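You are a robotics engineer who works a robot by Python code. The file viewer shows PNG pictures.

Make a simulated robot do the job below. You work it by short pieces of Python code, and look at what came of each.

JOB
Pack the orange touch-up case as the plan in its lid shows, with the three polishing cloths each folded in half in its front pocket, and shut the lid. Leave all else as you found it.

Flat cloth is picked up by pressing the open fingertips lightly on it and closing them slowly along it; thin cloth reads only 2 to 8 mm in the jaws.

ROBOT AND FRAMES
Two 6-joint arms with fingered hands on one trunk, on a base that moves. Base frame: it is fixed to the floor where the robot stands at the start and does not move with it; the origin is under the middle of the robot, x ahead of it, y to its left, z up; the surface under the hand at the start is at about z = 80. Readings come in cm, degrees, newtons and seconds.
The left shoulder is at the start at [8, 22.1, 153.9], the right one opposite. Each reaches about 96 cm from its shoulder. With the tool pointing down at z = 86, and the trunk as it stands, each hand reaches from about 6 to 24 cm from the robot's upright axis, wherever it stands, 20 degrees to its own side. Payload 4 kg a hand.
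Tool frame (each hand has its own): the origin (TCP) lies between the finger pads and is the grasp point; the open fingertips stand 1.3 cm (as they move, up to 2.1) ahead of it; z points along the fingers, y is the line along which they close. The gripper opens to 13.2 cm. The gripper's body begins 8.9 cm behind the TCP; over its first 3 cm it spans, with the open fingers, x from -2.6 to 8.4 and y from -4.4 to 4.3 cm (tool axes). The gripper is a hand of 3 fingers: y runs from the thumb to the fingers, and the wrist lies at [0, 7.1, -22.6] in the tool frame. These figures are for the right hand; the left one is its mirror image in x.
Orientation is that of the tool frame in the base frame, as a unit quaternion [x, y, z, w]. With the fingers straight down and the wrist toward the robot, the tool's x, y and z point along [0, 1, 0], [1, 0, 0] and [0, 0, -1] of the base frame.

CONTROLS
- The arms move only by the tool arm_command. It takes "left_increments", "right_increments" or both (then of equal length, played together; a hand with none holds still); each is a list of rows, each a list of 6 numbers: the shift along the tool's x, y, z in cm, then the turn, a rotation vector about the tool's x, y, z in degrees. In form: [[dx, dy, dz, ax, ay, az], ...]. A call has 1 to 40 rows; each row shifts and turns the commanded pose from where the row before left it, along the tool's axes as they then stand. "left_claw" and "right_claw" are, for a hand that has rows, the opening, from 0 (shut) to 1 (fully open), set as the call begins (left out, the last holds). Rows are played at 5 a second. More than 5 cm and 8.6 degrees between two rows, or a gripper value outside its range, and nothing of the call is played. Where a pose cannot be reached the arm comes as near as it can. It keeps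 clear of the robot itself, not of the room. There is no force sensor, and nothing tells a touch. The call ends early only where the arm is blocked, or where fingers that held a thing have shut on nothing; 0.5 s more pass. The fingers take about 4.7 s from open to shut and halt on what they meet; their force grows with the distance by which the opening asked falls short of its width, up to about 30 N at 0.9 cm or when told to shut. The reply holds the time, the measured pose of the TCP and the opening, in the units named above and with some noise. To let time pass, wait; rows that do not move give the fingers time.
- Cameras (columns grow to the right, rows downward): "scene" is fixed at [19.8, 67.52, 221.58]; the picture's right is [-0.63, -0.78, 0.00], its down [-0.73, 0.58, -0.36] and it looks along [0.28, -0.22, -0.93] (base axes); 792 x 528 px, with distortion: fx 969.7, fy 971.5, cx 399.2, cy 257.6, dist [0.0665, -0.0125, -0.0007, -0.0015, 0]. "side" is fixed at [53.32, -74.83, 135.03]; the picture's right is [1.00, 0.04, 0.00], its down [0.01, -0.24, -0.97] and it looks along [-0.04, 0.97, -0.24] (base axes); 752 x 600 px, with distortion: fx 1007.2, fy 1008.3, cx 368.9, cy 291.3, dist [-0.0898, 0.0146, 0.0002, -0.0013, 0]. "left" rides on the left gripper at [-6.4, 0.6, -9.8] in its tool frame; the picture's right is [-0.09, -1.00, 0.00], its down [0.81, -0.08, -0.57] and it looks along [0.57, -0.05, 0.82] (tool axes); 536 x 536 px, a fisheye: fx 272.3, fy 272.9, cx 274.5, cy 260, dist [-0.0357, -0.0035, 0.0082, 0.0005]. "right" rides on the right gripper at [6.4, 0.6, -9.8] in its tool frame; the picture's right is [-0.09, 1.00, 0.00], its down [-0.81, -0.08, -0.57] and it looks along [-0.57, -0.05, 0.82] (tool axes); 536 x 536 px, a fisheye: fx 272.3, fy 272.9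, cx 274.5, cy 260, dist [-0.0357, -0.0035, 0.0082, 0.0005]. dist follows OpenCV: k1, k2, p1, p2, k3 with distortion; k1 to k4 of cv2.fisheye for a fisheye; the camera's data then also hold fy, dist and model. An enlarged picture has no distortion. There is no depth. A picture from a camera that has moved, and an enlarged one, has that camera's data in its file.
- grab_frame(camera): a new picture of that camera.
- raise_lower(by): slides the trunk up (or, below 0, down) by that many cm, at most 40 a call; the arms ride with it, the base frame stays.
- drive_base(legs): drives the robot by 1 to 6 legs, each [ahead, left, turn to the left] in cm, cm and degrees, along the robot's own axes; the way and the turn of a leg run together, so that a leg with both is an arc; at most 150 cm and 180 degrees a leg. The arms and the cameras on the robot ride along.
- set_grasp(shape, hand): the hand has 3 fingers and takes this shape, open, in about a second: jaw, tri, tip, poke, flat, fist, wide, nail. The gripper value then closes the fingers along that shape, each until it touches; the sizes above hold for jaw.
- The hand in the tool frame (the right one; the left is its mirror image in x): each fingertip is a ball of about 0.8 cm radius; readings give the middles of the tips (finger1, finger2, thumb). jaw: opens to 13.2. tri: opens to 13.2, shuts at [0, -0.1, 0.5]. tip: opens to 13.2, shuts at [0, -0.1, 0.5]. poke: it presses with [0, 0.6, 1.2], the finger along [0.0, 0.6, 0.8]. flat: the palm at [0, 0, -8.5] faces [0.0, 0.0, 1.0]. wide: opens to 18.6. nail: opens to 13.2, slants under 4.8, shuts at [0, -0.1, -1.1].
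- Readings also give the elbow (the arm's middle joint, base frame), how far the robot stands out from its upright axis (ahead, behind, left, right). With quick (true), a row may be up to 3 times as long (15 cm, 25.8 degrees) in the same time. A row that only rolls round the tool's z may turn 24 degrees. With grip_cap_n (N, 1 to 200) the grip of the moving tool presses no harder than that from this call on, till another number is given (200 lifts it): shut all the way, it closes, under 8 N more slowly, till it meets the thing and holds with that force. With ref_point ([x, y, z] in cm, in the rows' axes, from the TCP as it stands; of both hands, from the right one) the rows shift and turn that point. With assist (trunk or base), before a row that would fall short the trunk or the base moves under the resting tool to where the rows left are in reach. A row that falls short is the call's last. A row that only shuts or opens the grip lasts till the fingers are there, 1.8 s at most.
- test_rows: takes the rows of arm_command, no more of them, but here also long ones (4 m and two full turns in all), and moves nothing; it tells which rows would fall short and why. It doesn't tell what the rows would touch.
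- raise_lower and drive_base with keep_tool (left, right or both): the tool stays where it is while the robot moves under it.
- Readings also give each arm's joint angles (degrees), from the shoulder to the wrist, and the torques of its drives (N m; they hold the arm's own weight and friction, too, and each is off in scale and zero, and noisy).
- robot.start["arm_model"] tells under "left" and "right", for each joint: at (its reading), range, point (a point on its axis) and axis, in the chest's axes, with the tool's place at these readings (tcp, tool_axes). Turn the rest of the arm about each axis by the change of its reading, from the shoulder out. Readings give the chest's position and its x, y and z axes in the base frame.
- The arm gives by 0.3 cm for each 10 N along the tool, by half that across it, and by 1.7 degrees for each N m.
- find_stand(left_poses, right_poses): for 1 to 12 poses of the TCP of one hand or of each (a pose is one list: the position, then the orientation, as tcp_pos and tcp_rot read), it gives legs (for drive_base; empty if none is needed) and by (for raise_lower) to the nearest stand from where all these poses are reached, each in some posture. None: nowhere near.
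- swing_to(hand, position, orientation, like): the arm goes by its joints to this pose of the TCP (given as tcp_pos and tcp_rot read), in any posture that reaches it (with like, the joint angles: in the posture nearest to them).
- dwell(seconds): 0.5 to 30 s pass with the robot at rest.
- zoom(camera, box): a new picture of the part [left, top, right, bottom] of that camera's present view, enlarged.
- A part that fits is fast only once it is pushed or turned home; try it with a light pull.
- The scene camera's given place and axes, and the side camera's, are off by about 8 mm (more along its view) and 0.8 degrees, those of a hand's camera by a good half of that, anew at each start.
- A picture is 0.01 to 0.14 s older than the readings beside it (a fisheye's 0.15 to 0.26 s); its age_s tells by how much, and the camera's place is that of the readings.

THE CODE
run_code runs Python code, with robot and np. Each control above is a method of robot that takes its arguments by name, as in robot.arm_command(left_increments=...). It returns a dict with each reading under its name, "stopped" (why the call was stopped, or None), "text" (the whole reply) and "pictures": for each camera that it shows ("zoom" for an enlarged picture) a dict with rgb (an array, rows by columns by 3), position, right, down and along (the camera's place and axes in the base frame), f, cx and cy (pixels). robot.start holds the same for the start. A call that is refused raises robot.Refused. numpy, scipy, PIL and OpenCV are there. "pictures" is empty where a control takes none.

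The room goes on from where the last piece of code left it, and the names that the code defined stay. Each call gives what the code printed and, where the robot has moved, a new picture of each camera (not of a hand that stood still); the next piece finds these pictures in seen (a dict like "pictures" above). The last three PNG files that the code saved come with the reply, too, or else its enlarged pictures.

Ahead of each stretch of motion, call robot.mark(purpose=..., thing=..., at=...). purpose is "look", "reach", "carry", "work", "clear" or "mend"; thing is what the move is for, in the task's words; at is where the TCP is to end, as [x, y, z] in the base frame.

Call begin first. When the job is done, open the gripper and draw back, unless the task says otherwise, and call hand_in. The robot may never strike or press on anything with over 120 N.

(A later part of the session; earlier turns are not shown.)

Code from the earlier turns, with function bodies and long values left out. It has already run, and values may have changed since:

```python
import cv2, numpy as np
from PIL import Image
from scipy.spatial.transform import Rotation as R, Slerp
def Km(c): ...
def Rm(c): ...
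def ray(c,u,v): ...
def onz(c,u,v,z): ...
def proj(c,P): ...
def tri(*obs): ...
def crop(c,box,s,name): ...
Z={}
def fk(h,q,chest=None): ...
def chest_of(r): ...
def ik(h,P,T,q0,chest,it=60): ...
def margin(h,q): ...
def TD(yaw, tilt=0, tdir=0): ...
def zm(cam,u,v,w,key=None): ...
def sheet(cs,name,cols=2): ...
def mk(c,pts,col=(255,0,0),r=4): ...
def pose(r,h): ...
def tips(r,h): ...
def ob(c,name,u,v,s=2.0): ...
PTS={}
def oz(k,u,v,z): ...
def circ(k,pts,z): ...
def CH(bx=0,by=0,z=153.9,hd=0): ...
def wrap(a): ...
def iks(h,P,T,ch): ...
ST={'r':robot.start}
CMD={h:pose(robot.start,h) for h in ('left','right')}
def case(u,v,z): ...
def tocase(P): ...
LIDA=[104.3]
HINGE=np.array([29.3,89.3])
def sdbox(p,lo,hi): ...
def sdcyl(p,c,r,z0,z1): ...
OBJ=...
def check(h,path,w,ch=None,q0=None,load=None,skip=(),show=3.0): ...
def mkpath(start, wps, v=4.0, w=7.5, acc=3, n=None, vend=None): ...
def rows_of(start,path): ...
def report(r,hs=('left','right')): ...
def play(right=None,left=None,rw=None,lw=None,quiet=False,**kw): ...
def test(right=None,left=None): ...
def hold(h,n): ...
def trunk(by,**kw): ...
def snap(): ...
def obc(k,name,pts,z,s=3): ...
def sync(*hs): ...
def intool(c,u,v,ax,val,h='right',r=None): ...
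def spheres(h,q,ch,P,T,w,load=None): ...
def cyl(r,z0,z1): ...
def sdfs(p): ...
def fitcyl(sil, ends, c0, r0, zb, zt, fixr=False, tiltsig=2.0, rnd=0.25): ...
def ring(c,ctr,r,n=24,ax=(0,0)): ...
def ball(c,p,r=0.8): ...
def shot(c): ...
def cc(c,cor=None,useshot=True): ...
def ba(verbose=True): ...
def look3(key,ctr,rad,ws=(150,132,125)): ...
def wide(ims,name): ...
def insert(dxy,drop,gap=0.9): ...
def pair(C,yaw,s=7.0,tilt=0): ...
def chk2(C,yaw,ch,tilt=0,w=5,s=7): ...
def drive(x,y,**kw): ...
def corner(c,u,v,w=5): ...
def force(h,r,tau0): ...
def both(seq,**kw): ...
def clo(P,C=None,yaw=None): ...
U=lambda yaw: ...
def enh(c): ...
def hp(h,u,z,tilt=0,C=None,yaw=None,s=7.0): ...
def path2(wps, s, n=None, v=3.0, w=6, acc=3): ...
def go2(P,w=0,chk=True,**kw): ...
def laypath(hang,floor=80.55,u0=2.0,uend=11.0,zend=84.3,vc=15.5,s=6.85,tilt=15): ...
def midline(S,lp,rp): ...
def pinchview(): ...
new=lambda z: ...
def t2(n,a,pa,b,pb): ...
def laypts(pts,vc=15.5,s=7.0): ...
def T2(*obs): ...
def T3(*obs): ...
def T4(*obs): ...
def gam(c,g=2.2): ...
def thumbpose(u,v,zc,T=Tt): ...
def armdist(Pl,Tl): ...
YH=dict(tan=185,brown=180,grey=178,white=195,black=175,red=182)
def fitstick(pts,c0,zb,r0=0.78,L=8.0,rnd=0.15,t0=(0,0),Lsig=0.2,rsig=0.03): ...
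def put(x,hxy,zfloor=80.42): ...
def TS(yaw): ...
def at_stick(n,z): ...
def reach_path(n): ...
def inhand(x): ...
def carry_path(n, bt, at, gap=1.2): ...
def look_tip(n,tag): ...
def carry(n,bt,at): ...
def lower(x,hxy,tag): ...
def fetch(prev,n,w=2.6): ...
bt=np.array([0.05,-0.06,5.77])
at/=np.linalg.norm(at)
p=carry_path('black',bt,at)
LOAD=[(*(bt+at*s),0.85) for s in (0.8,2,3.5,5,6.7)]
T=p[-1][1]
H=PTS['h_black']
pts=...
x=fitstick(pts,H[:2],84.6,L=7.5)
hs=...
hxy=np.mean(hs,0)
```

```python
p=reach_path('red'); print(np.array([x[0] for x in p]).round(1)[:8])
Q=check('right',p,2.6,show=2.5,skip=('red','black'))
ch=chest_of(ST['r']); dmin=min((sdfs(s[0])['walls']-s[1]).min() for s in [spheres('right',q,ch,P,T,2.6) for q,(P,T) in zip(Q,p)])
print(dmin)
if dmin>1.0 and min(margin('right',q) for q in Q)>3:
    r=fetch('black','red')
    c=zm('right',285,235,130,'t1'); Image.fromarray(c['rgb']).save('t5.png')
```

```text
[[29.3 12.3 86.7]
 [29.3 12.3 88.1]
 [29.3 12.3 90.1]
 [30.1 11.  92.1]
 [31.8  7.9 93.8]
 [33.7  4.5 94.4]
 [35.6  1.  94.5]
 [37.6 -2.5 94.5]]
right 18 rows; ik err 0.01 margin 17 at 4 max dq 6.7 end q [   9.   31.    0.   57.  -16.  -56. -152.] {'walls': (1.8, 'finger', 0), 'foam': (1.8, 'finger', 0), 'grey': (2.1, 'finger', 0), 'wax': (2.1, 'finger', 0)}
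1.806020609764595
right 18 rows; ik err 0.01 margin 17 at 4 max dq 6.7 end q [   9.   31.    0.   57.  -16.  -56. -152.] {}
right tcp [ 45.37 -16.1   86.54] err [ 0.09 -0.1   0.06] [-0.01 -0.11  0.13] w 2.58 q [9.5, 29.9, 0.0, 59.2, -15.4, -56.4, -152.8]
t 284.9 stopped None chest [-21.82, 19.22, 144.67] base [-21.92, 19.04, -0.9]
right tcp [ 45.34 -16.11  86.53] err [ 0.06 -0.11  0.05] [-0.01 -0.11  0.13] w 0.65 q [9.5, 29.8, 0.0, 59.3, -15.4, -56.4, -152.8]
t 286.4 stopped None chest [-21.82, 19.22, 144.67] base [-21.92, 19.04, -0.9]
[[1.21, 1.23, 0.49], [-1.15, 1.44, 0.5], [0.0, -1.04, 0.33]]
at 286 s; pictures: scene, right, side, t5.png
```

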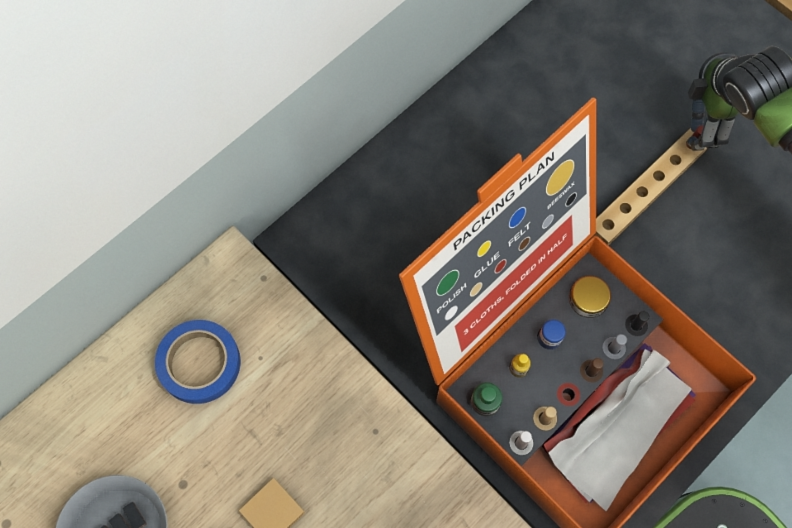

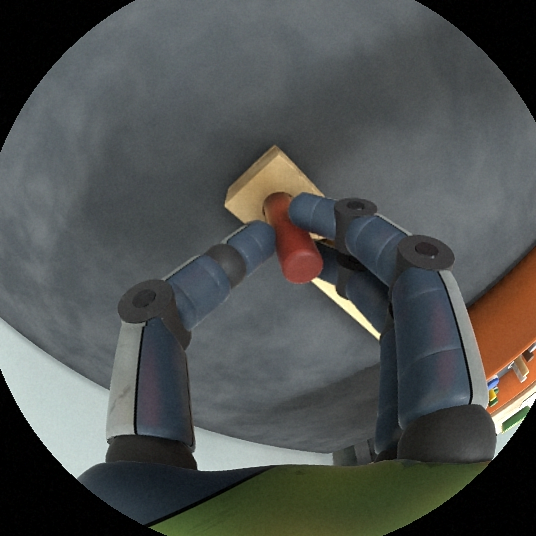

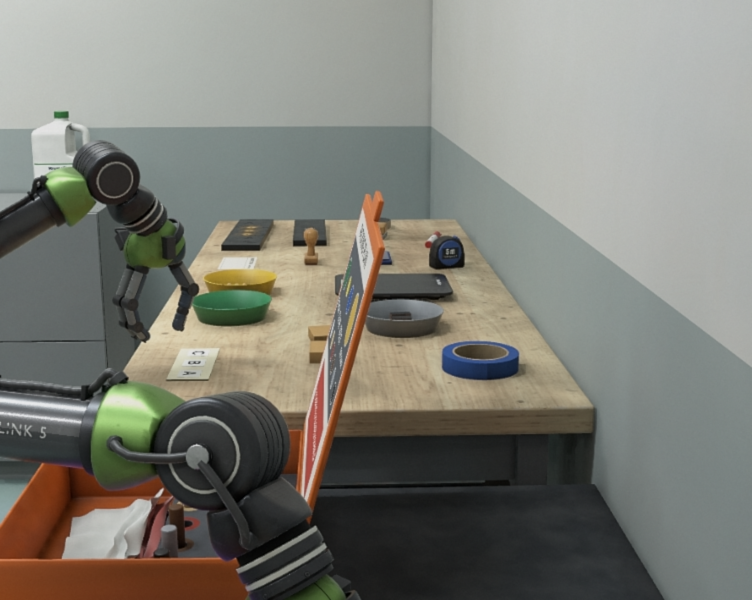

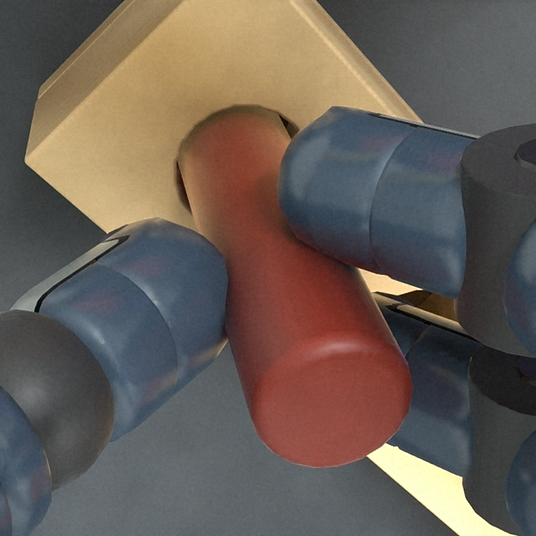

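```python
YH['red']=183
bt=np.array([0.03,-0.18,5.75]); at=np.array([0,0.135,-1]); at/=np.linalg.norm(at)
p=carry_path('red',bt,at); LOAD=[(*(bt+at*s),0.85) for s in (0.8,2,3.5,5,6.7)]
Q=check('right',p[3:],0.9,load=LOAD,skip=('red',),show=2.5)
if min(margin('right',q) for q in Q)>3: r=carry('red',bt,at)
```

```text
right 20 rows; ik err 0.00 margin 7 at 5 max dq 8.5 end q [ -39.   18.    0.   84.  -18.  -76. -145.] {'walls': (2.4, 'load', 10), 'foam': (1.2, 'load', 19)}
right 20 rows; ik err 0.00 margin 7 at 5 max dq 8.5 end q [ -39.   18.    0.   84.  -18.  -76. -145.] {'foam': (1.2, 'load', 19)}
right tcp [28.22 27.24 90.38] err [-0.01 -0.    0.04] [-0.11 -0.23  0.17] w 0.65 q [-38.9, 17.0, 0.0, 85.7, -18.5, -75.8, -145.2]
t 291.4 stopped None chest [-21.9, 19.37, 144.67] base [-21.92, 19.04, -0.9]
[[1.21, 1.23, 0.49], [-1.27, 1.28, 0.5], [0.06, -1.16, 0.48]]
at 291 s; pictures: scene, right, side, red1.png, red2.png
```

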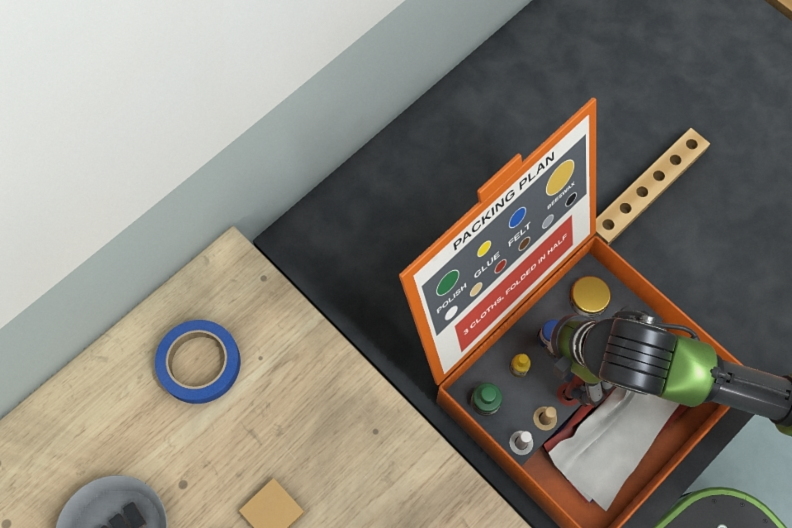

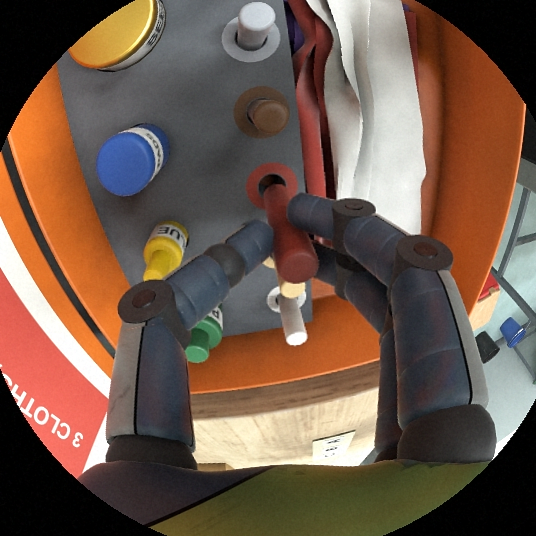

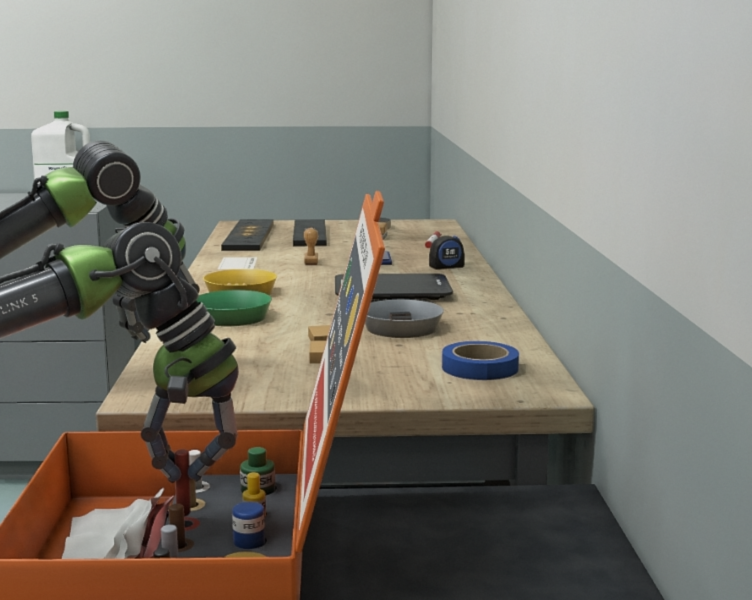

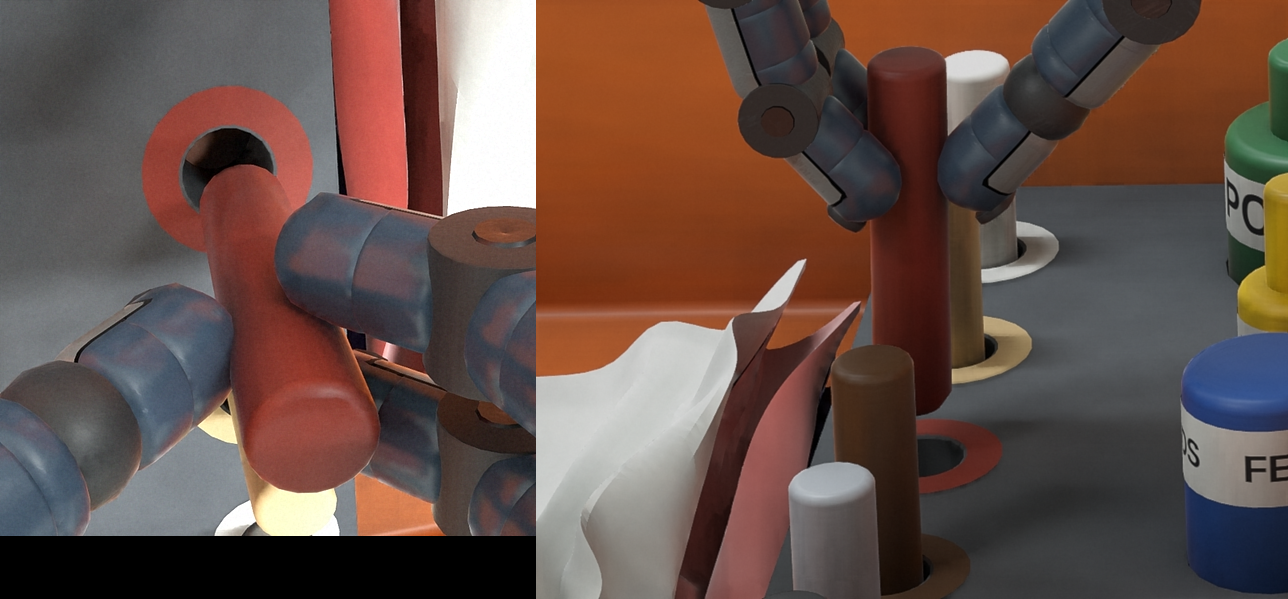

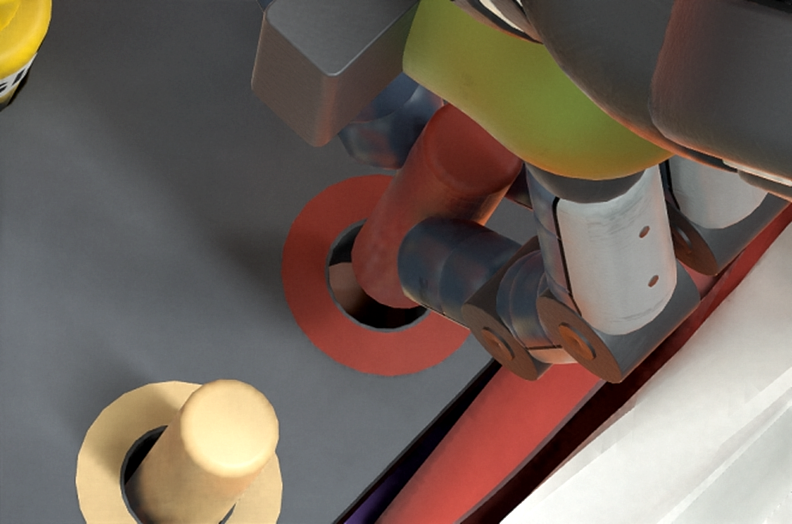

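```python
H=PTS['h_red']
pts=[('kri',201,208),('kri',215,285),('kri',245,455),('kri',347,340),('kri',376,412),('kri',243,165),('kri',217,176),('kri',271,175),('kri',312,492),('kri',270,480),('kri',357,476),
('ksi',867-536,80),('ksi',870-536,250),('ksi',872-536,335),('ksi',946-536,75),('ksi',949-536,250),('ksi',951-536,390),('ksi',907-536,46),('ksi',920-536,414),
('ksc',351,262),('ksc',398,308),('ksc',365,291),('ksc',374,205),('ksc',420,138)]
x=fitstick(pts,H[:2],84.6,L=7.5)
hs=[circ(k,p_,83.4)[0] for k,p_ in (('kri',[(142,172),(228,85),(313,166),(162,226),(172,108),(291,110)]),('ksc',[(282,272),(388,376),(312,204),(314,348),(450,357),(380,175)]))]
print(np.round(hs,2),H, inhand(x))
hxy=np.mean(hs,0)
if np.linalg.norm(x[:2]-hxy)<0.4:
    check('right',put(x,hxy),0.8,show=1.5,skip=('foam','table','red'))
    lower(x,hxy,'red')
```

```text
bottom [27.52 27.26 84.66] tilt [ 1.3 -0.3] r 0.78 L 7.49 res [-1.8 -1.4  0.2  0.5 -0.2 -0.4 -1.7  0.1  0.  -1.3  0.9  0.3  0.6  0.4 -0.1  0.1 -0.1  0.   1.5  0.9 -1.8 -1.   3.1  1.9]
[[27.57 27.12]
 [27.63 27.21]] [27.64 27.18 83.39] (array([-0.08, -0.05,  5.76]), array([ 0.01,  0.11, -0.99]))
right 8 rows; ik err 0.01 margin 28 at 0 max dq 1.3 end q [ -39.   17.    0.   79.  -20.  -68. -142.] {}
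right tcp [28.21 27.13 86.23] err [ 0.04 -0.05  0.03] [-0.07  0.14  0.28] w 0.65 q [-39.2, 16.1, 0.0, 79.9, -20.2, -68.9, -142.5]
t 293.7 stopped None chest [-21.92, 19.36, 144.67] base [-21.92, 19.04, -0.9]
[-2.  -0.2  2.4] [[1.21, 1.0, 0.43], [-1.27, 1.28, 0.5], [-0.04, -0.98, 0.38]]
at 294 s; pictures: scene, right, side, red3.png
```

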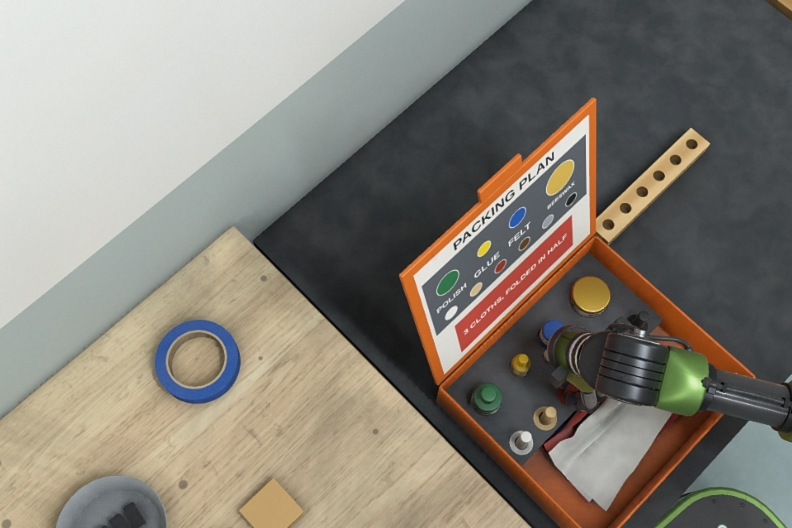

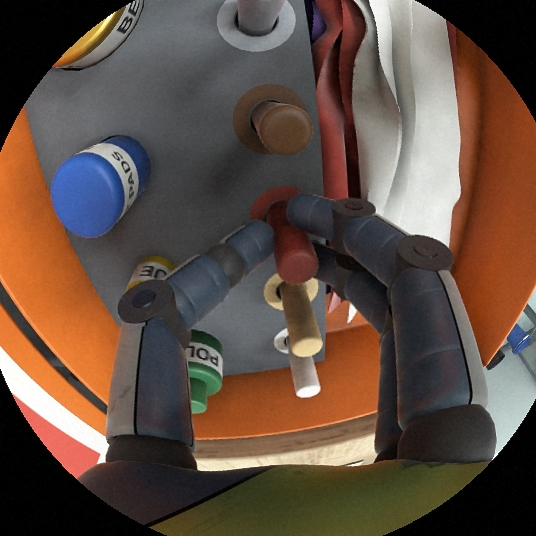

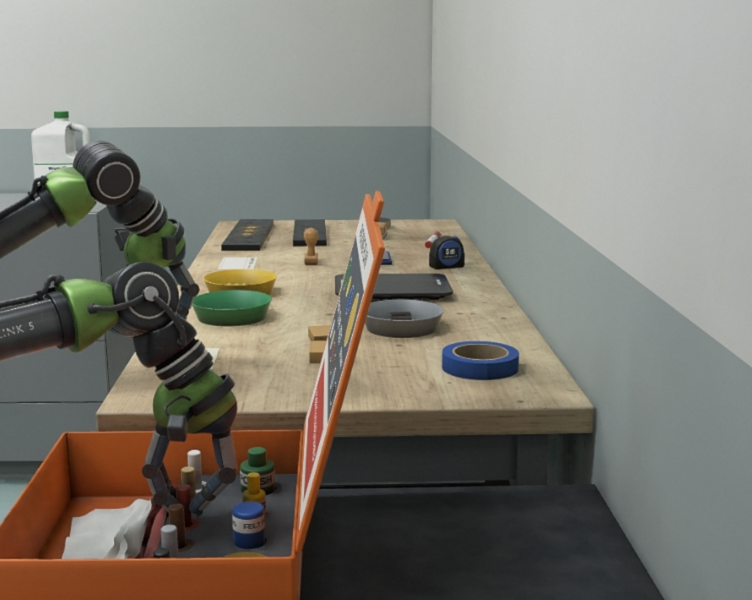

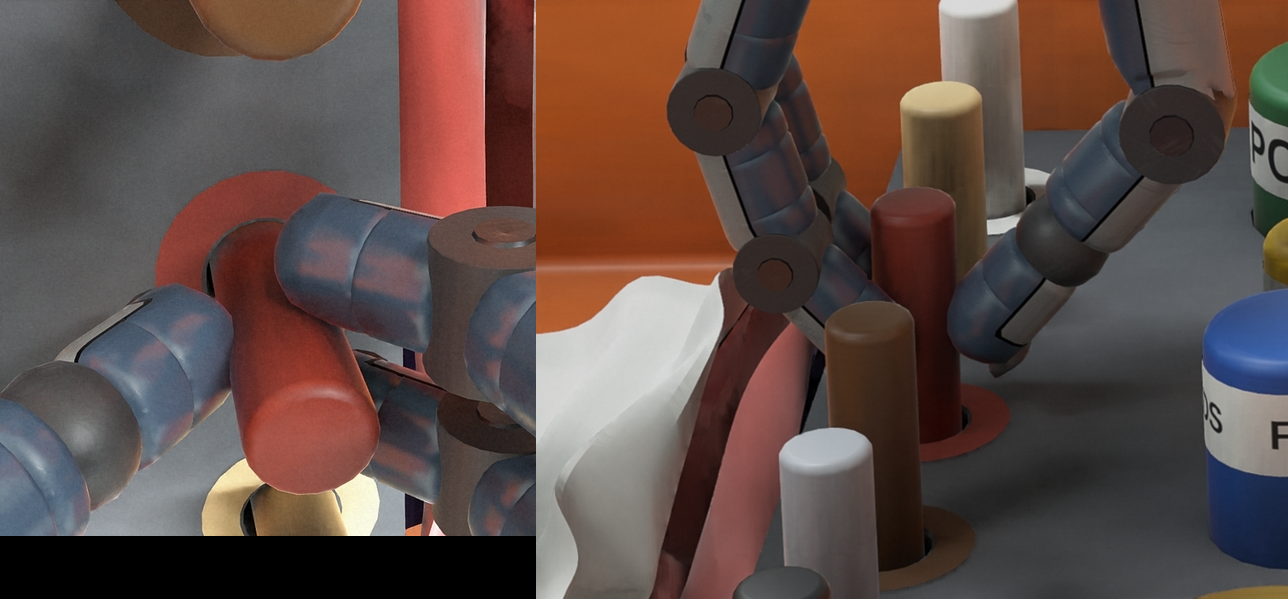

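```python
a=zm('side',370,220,125,'ls'); b=zm('scene',505,175,132,'lc'); wide([a,b],'l1.png')
c=zm('scene',505,260,260,'lp'); d=zm('side',305,530,125,'lh'); wide([c,d],'l2.png')
print(HINGE,LIDA)
```

```text
[29.3 89.3] [104.3]
at 294 s; pictures: l1.png, l2.png
```

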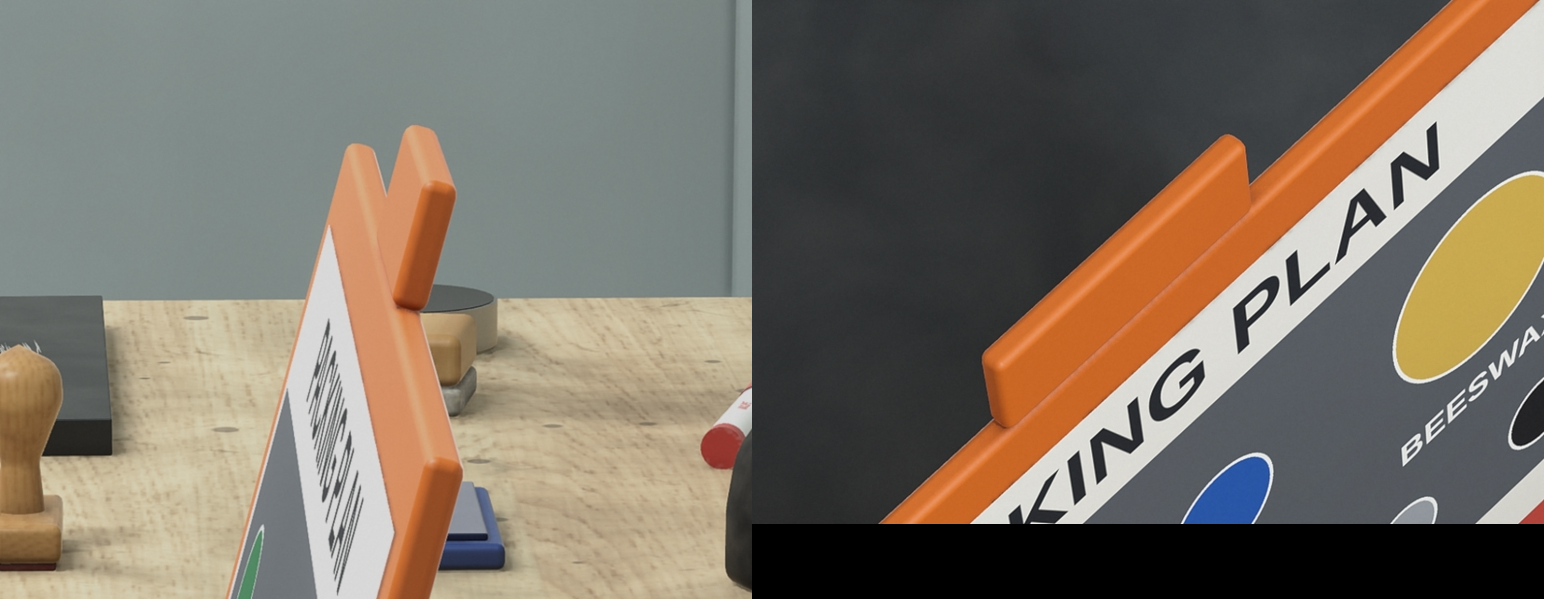

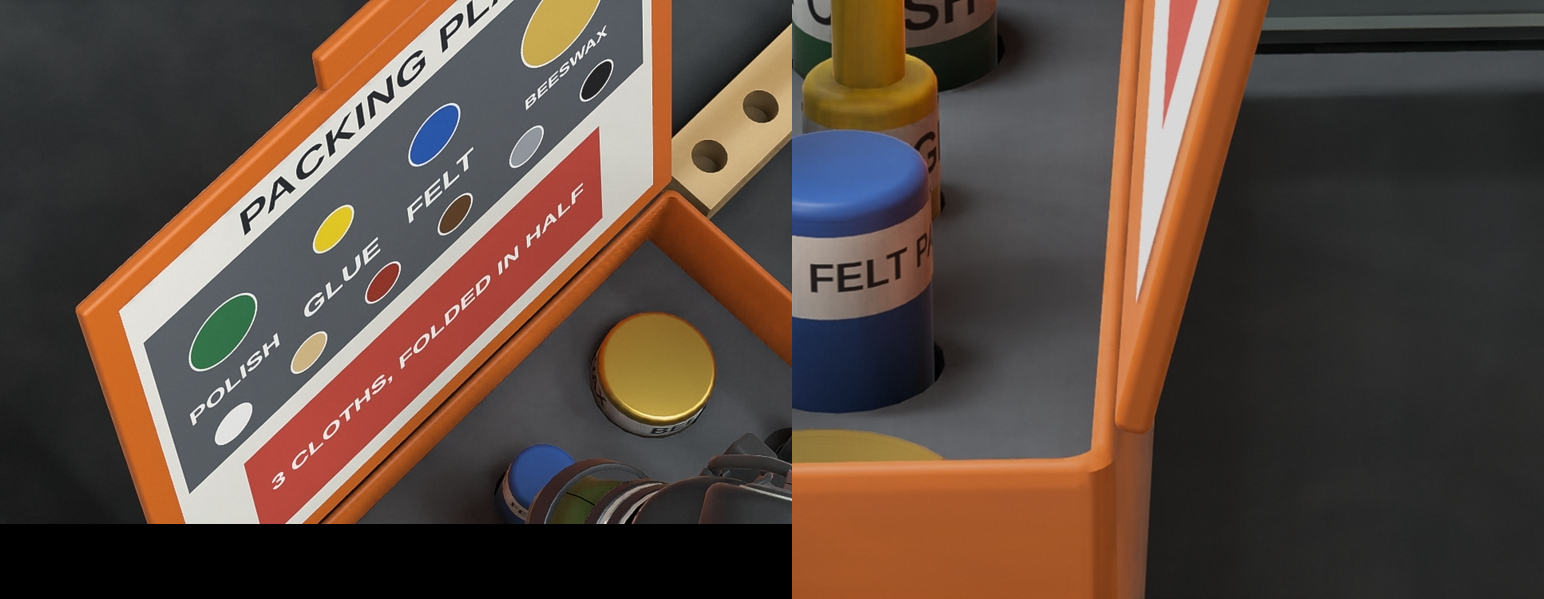

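```python
a=T3(('ls',438,187),('lc',1232-752,142)); b=T3(('ls',419,131),('lc',991-752,358)); c=T3(('ls',412,303),('lc',1245-752,203))
def onv(k,u,v,vv):
    o,d=ray(cc(Z[k]),u,v); o2=tocase(o); d2=tocase(o+d)-o2; return o2+d2*(vv-o2[1])/d2[1]
for n,k,u,v,vv in [('lid top inner','ls',424,460,-0.4),('lid top outer','ls',463,468,-0.4),('tab top inner','ls',422,180,tocase(a)[1]),('tab top outer','ls',456,188,tocase(a)[1]),('tab base inner','ls',394,300,tocase(a)[1]),('tab base outer','ls',428,305,tocase(a)[1]),('lid foot inner','lh',1115-792,425,-0.4),('lid foot outer','lh',1151-792,432,-0.4),('rim back corner','lh',1112-792,462,-0.4)]:
    print(n,onv(k,u,v,vv).round(2))
```

```text
[ 37.65  12.85 120.85] [0.1, 0.1]
[ 37.68  19.54 120.85] [0.13, 0.13]
[ 37.14  12.75 118.91] [0.01, 0.01]
lid top inner [ 36.69  -0.4  118.82]
lid top outer [ 37.26  -0.4  118.7 ]
tab top inner [ 37.29  12.85 120.94]
tab top outer [ 37.85  12.85 120.81]
tab base inner [ 36.84  12.85 118.94]
tab base outer [ 37.4   12.85 118.85]
lid foot inner [29.14 -0.4  89.98]
lid foot outer [29.71 -0.4  89.85]
rim back corner [29.09 -0.4  89.34]
at 294 s; pictures: none, as the robot has not moved
```

```python
HG=np.array([29.35,89.68]); VT=15.9
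def lidpose(th,phi,w,mode,yaw=185,rho=31.3,off=0.0):
    # mode 0: the thumb lies on the outer face; 1: the fingers lie on the inner face; the outermost tip is at rho
    t=np.radians(th); e=np.array([-np.cos(t),np.sin(t)]); n=np.array([np.sin(t),np.cos(t)])   # along the lid, outer normal (u,z)
    T=R.from_rotvec(U(95)*np.radians(-phi)).as_matrix()@TD(yaw,0,0); ty=w/2+0.85
    tp=[T@np.array(x) for x in ([1.2,ty,0.5],[-1.2,ty,0.5],[0,-ty,0.4])]; uz=np.array([[p@U(5),p[2]] for p in tp])
    r=rho-(uz@e).max(); a0=(0.3+0.8)-(uz[2]@n); a1=-(0.3+0.8)-(uz[:2]@n).max(); a=a0+(a1-a0)*mode+off
    c=HG+e*r+n*a; return (case(c[0],VT-0.0,c[1]),T),a1-a0
ch=chest_of(ST['r']); qr=np.array(ST['r']['right_joint angles'])
for yaw in (185,195,205):
  for p0,p1 in ((20,35),(30,30),(30,40),(35,25)):
    Q=[];q=qr
    for th in np.linspace(104.7,0,8):
        (P,T),s=lidpose(th,p0+(p1-p0)*(1-th/104.7),2.8,0.5,yaw); q,e=ik('right',P,T,q,ch); Q.append(np.r_[q,e,margin('right',q)])
    Q=np.array(Q); print(yaw,p0,p1,'err',Q[:,7].max().round(2),'margins',Q[:,8].round(0),Q[0,:7].round(0),Q[-1,:7].round(0))
print(T[:,2])
```

```text
185 20 35 err 0.0 margins [12. 11. 11. 16. 12. 16. 24. 33.] [ -31.   42.    0.   88.  -22.  -73. -160.] [-74. -19.   0. 109. -74. -69. -97.]
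185 30 30 err 0.01 margins [15. 13. 13. 15. 12. 15. 24. 36.] [ -32.   35.    0.   94.  -28.  -64. -157.] [ -71.  -18.    0.  111.  -67.  -68. -103.]
185 30 40 err 0.01 margins [15. 13. 15. 15. 12. 17. 27. 30.] [ -32.   35.    0.   94.  -28.  -64. -157.] [-77. -19.   0. 107. -80. -70. -91.]
185 35 25 err 0.01 margins [17. 14. 14. 15. 12. 15. 23. 34.] [ -33.   32.    0.   96.  -31.  -59. -155.] [ -68.  -17.    0.  113.  -60.  -67. -109.]
195 20 35 err 0.01 margins [ 1.  1.  2.  6. 11. 14. 23. 35.] [ -30.   41.    0.   89.  -15.  -72. -171.] [ -72.  -21.    0.  111.  -72.  -61. -105.]
195 30 30 err 0.01 margins [ 2.  2.  3.  8. 11. 14. 22. 34.] [ -31.   35.    0.   95.  -19.  -62. -170.] [ -69.  -20.    0.  113.  -64.  -60. -112.]
195 30 40 err 0.01 margins [ 2.  2.  4. 10. 11. 15. 25. 32.] [ -31.   35.    0.   95.  -19.  -62. -170.] [-75. -21.   0. 108. -80. -62. -99.]
195 35 25 err 0.01 margins [ 4.  3.  4.  8. 11. 14. 22. 33.] [ -32.   32.    0.   97.  -22.  -57. -168.] [ -66.  -19.    0.  114.  -56.  -60. -118.]
205 20 35 err 0.0 margins [-10.  -9.  -7.  -3.   6.  13.  22.  35.] [ -28.   41.    0.   90.   -7.  -72. -182.] [ -70.  -22.    0.  112.  -69.  -53. -115.]
205 30 30 err 0.01 margins [-10.  -9.  -7.  -2.   7.  13.  21.  33.] [ -30.   34.    0.   96.  -11.  -62. -182.] [ -67.  -21.    0.  114.  -60.  -52. -122.]
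205 30 40 err 0.01 margins [-10.  -9.  -7.  -1.   9.  14.  24.  34.] [ -30.   34.    0.   96.  -11.  -62. -182.] [ -73.  -22.    0.  109.  -78.  -54. -107.]
205 35 25 err 0.01 margins [-9. -9. -7. -2.  7. 13. 21. 32.] [ -30.   31.    0.   98.  -13.  -57. -181.] [ -64.  -20.    0.  115.  -51.  -53. -130.]
[ 0.42  0.04 -0.91]
at 294 s; pictures: none, as the robot has not moved
```

```python
def phi_of(th): return 22+(32-22)*(1-th/104.7)
W=2.6
for th in (104.7,90,75,60,45,30,15,5,0): print(th,round(phi_of(th)),tocase(lidpose(th,phi_of(th),W,0)[0][0]).round(2),round(lidpose(th,phi_of(th),W,0)[1],2))
(Pg,Tg),s=lidpose(104.7,22,W,0.5)
P,T=CMD['right']
way=[(P+[0,0,8],T),(np.array([34,26,112]),TD(185,10,5)),(Pg+[-6,0,6],Tg),(Pg,Tg)]+[lidpose(th,phi_of(th),W,0.5)[0] for th in np.linspace(95,0,12)]
way+=[(way[-1][0]+U(185)*3.5,way[-1][1]),(way[-1][0]+U(185)*3.5+[0,-3,8],way[-1][1])]
print(robot.test_rows(right_increments=rows_of(CMD['right'],way))['text'])
```

```text
104.7 22 [ 36.21  15.9  119.24] 1.19
90 23 [ 28.32  15.9  120.49] 1.71
75 25 [ 20.19  15.9  119.66] 2.02
60 26 [ 12.64  15.9  116.59] 2.1
45 28 [  6.74  15.9  111.11] 1.94
30 29 [  2.56  15.9  104.53] 1.54
15 31 [ 0.19 15.9  97.33] 0.94
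5 32 [-0.39 15.9  92.42] 0.44
0 32 [-0.39 15.9  89.98] 0.16
every row is in reach
right fingertips at the last pose, as now bent (base frame): [[7.5, 18.3, 97.0], [7.2, 20.7, 96.9], [9.2, 19.7, 98.2]]
at 294 s; pictures: scene, side
```

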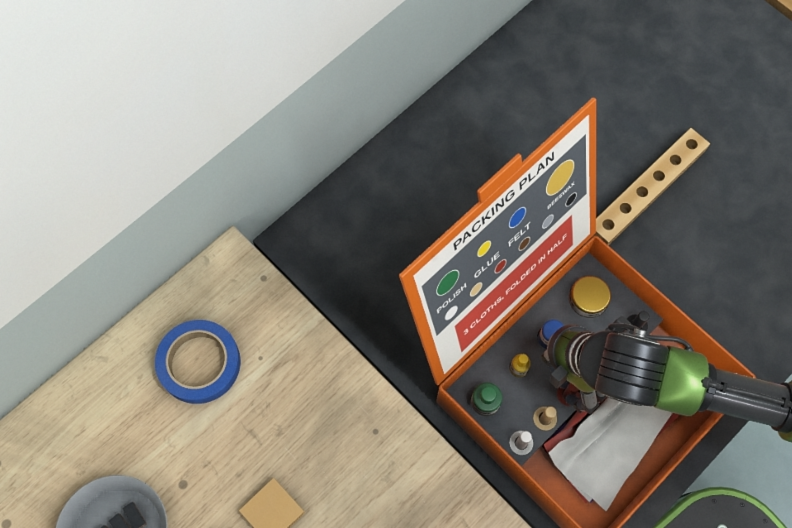

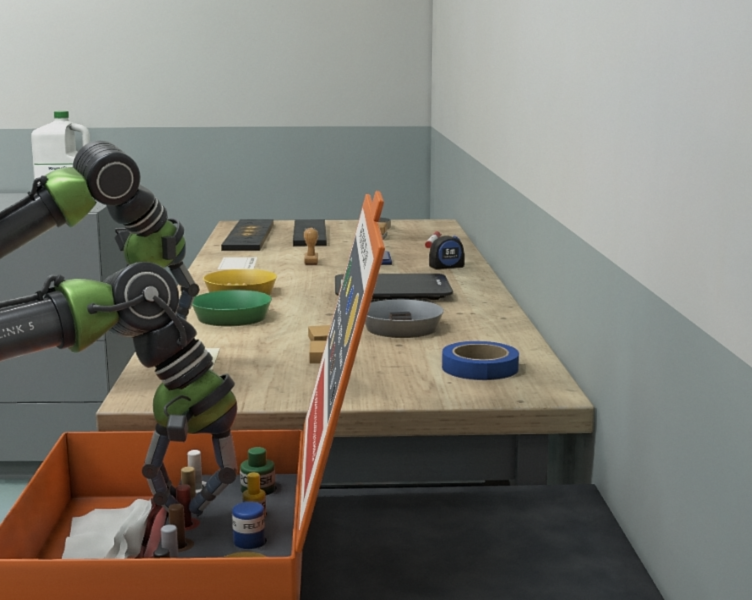

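```python
OBJ['red']=(tuple(PTS['h_red'][:2]),0.78,88.0)
t=np.radians(104.7); e3=U(5)*(-np.cos(t))+np.array([0,0,np.sin(t)])
Ppre=Pg+e3*3.2
P,T=CMD['right']
up=[(P+[0,0,dz],T) for dz in (0.6,2.0,4.2)]
p=up+mkpath(up[-1],[(P+[0.6,-0.1,10],TD(185,2,185)),(np.array([35.5,26.5,113]),TD(185,12,5)),(Ppre+U(185)*5.5+[0,0,0.3],Tg),(Ppre,Tg)],v=4.0,w=7,acc=0.8,vend=3.5)
print(np.array([tocase(x[0]) for x in p]).round(1))
LIDA[0]=104.7
check('right',p[:3],2.6,skip=('red',),show=2); check('right',p[3:],4.4,show=3)
```

```text
[[ 16.5  18.6  86.8]
 [ 16.5  18.6  88.2]
 [ 16.5  18.6  90.4]
 [ 16.7  18.6  92.8]
 [ 17.2  18.4  96.7]
 [ 18.1  18.3 100.5]
 [ 19.4  18.  104.2]
 [ 21.   17.8 107.8]
 [ 22.8  17.5 111.3]
 [ 24.7  17.1 114.7]
 [ 26.7  16.7 118. ]
 [ 29.1  16.3 121. ]
 [ 32.6  15.9 122.5]
 [ 35.4  15.8 122.4]
 [ 37.   15.9 122.3]
 [ 37.6  15.9 122.2]]
right 3 rows; ik err 0.00 margin 28 at 2 max dq 3.4 end q [ -39.   17.    0.   85.  -20.  -75. -144.] {'foam': (1.9, 'finger', 0)}
right 13 rows; ik err 0.01 margin 10 at 9 max dq 5.9 end q [ -31.   44.    0.   88.  -23.  -74. -161.] {'lid': (1.2, 'finger', 10)}
at 294 s; pictures: none, as the robot has not moved
```

```python
Ppre=Pg+e3*3.4
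p=up+mkpath(up[-1],[(P+[0.6,-0.1,10],TD(185,2,185)),(np.array([35,26.5,113]),TD(185,12,5)),(Ppre+U(185)*6+[0,0,0.6],Tg),(Ppre,Tg)],v=4.0,w=7,acc=0.8,vend=3.5)
check('right',p[3:],4.4,show=3)
robot.mark(purpose='clear',thing='red stick',at=[float(v) for v in p[2][0]])
r=play(hold('right',1),rw=2.6,grip_cap_n=20,quiet=True)
robot.mark(purpose='reach',thing='lid',at=[float(v) for v in Pg])
r=play(p,rw=4.4)
a=zm('right',285,230,200,'lr'); b=zm('side',365,200,125,'ls'); wide([a,b],'l3.png')
```

```text
right 13 rows; ik err 0.01 margin 10 at 9 max dq 6.1 end q [ -31.   44.    0.   88.  -23.  -74. -161.] {'lid': (1.4, 'finger', 12)}
right tcp [ 49.49  26.29 122.3 ] err [ 0.02 -0.03 -0.08] [-0.07  0.05  0.02] w 4.32 q [-30.8, 43.6, 0.0, 89.5, -22.5, -74.6, -161.6]
t 298.8 stopped None chest [-21.82, 19.37, 144.67] base [-21.92, 19.04, -0.9]
at 299 s; pictures: scene, right, side, l3.png
```

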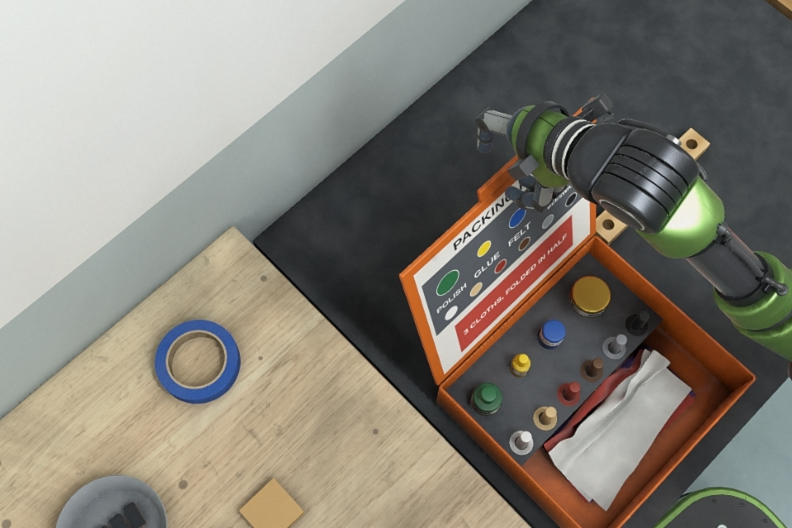

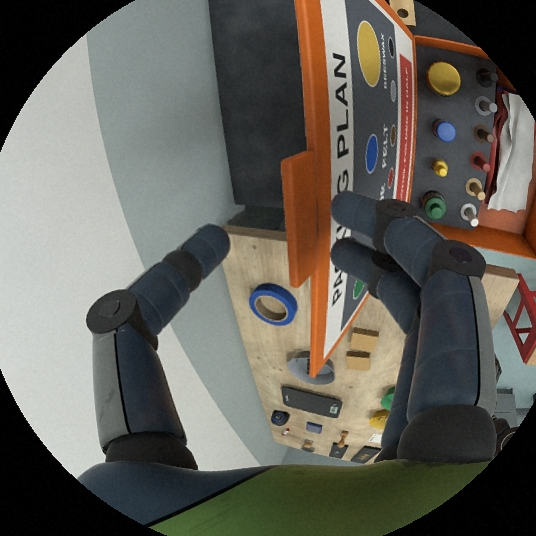

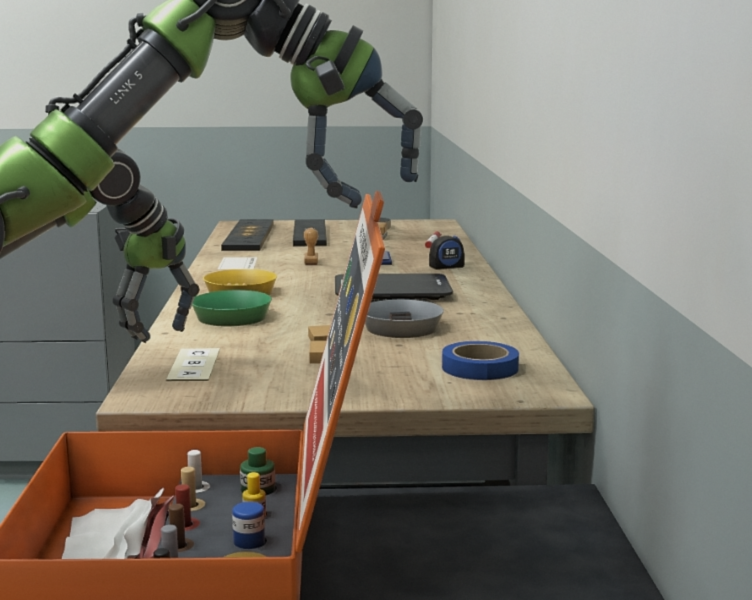

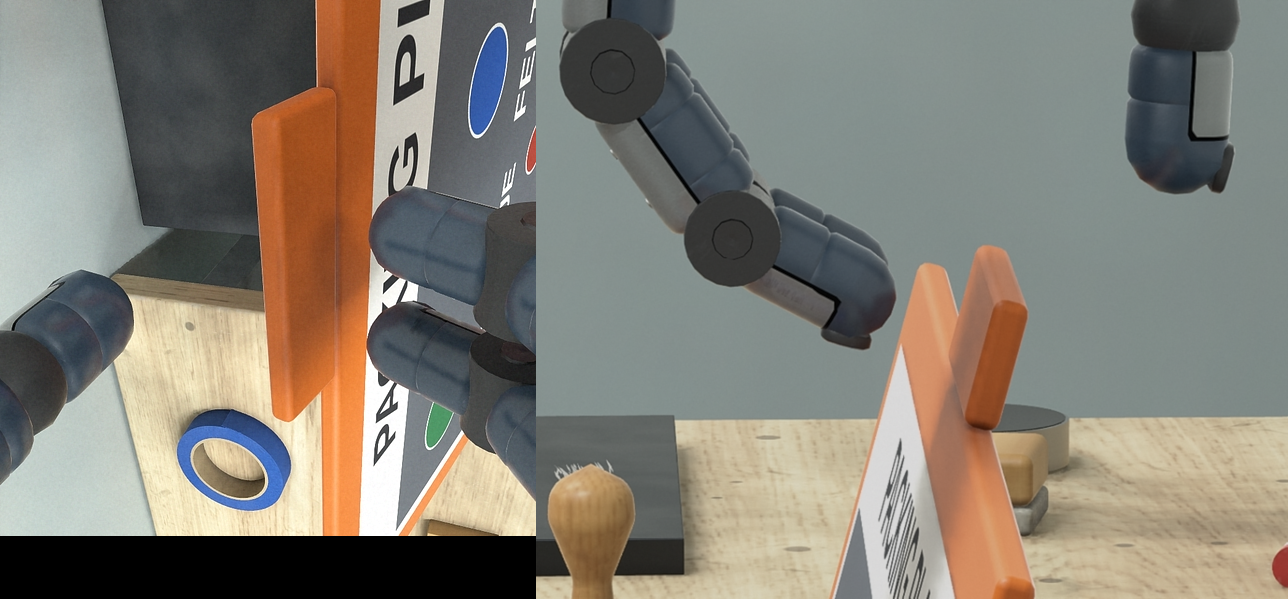

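```python
a=T3(('lr',262,118),('ls',1011-536,305)); b=T3(('lr',283,414),('ls',993-536,251))
for q in (a,b):
    d=np.array([tocase(q)[0],q[2]])-HG; print(np.linalg.norm(d).round(2),(180-np.degrees(np.arctan2(d[1],d[0]))).round(2))
S=snap()
u,v=proj(cc(S['scene']),[case(14,15.5,83)])[0]
c=zm('scene',u,v,340,'fin'); d=zm('side',170,500,230,'fins'); Image.fromarray(c['rgb']).save('f1.png'); Image.fromarray(d['rgb']).save('f2.png')
```

```text
[ 37.6   12.73 120.89] [0.04, 0.04]
[ 37.6   19.31 120.86] [0.02, 0.02]
32.28 104.81
32.25 104.83
at 299 s; pictures: f1.png, f2.png
```

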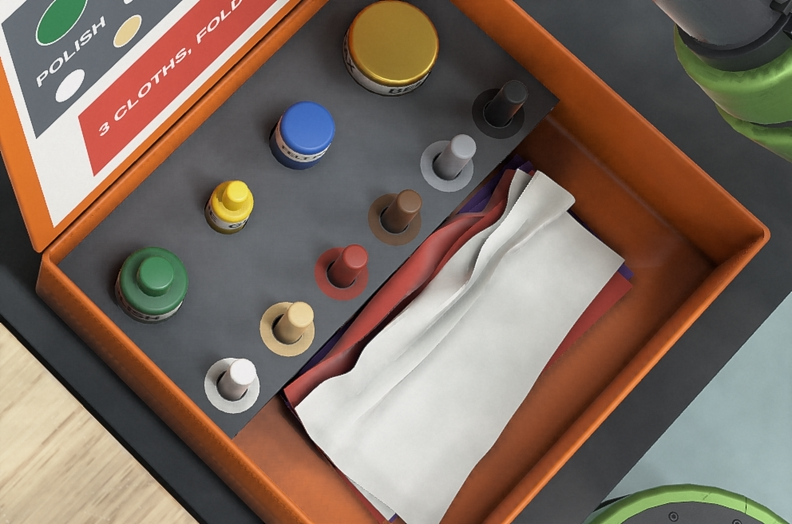

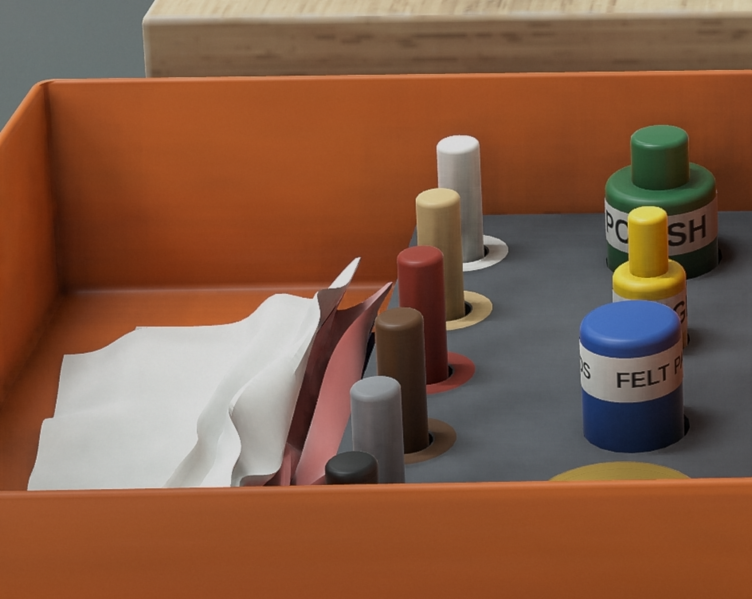

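```python
def phi_of(th): return 22+(36-22)*(1-th/104.7)
W=3.2; VT=16.0
(Pg,Tg),s=lidpose(104.8,22,W,0.35)
down=mkpath(CMD['right'],[(Pg,Tg)],v=1.3,acc=1.2)
N=23; k=np.arange(N)+0.5; sp=np.minimum(1,np.minimum(k/5,(N-k)/4)); ths=104.8-(104.8-9)*np.cumsum(sp)/sp.sum()
arc=[lidpose(th,phi_of(th),W,0.35*max(0,1-(i+1)/2))[0] for i,th in enumerate(ths)]
end=[lidpose(th,phi_of(th),W,0)[0] for th in (7.8,5.8,3.8,2.2,1.0,0.3,0)]
out=[(end[-1][0]+U(185)*2.3+[0,0,0.2],end[-1][1]),(end[-1][0]+U(185)*2.5+[0,-3,8],end[-1][1])]
print(robot.test_rows(right_increments=rows_of(CMD['right'],down+arc+end+out))['text'])
print(np.round([np.linalg.norm(arc[i+1][0]-arc[i][0]) for i in range(N-1)],1), lidpose(0,36,W,0)[1])
Q=check('right',down+arc+end,W,skip=('lid',),show=2)
```

```text
every row is in reach
right fingertips at the last pose, as now bent (base frame): [[7.3, 18.4, 95.4], [7.0, 20.8, 95.4], [11.9, 20.1, 99.1]]
[1.1 1.4 2.  2.5 2.8 2.8 2.8 2.8 2.8 2.8 2.8 2.8 2.8 2.7 2.7 2.7 2.6 2.6 2.3 1.6 1.  0.3] 0.7610494356706128
right 34 rows; ik err 0.01 margin 11 at 0 max dq 5.8 end q [-74. -19.   0. 108. -75. -69. -95.] {'walls': (0.6, 'finger', 31)}
at 299 s; pictures: scene, side
```

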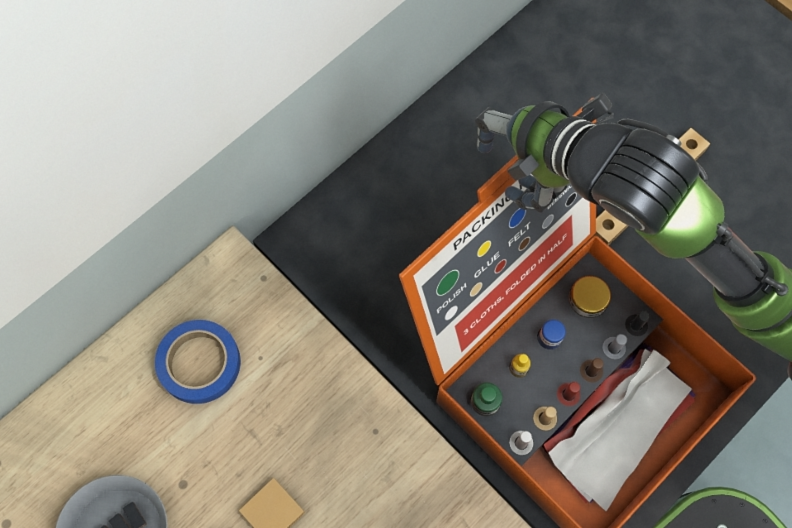

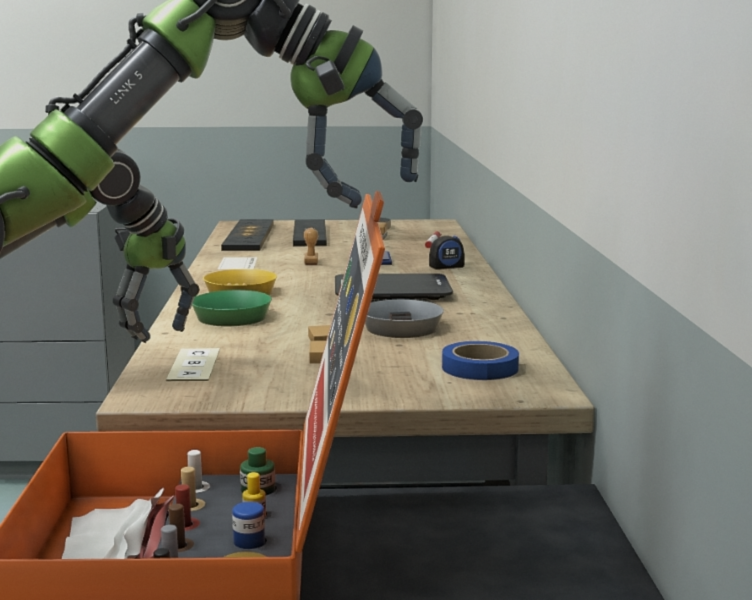

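```python
robot.mark(purpose='reach',thing='lid',at=[float(v) for v in Pg])
r=play(down,rw=W,quiet=True)
robot.mark(purpose='work',thing='lid',at=[float(v) for v in end[-1][0]])
if not r['stopped']: r=play(arc)
print(r['right_fingertips'],r['right_joint torques'])
a=zm('right',285,230,220,'lr'); b=zm('side',70,450,140,'ls'); wide([a,b],'l4.png')
```

```text
right tcp [11.73 22.97 94.03] err [-0.02 -0.15 -0.02] [-0.1   0.36  0.16] w 3.26 q [-73.5, -19.5, 0.0, 116.8, -70.6, -70.5, -103.9]
t 306.3 stopped None chest [-22.03, 19.28, 144.67] base [-21.92, 19.04, -0.9]
[[1.21, 2.43, 0.5], [-1.16, 2.35, 0.48], [0.02, -2.46, 0.36]] [0.51, 5.99, -4.81, 9.16, -1.17, 0.28, -0.03]
at 306 s; pictures: scene, right, side, l4.png
```

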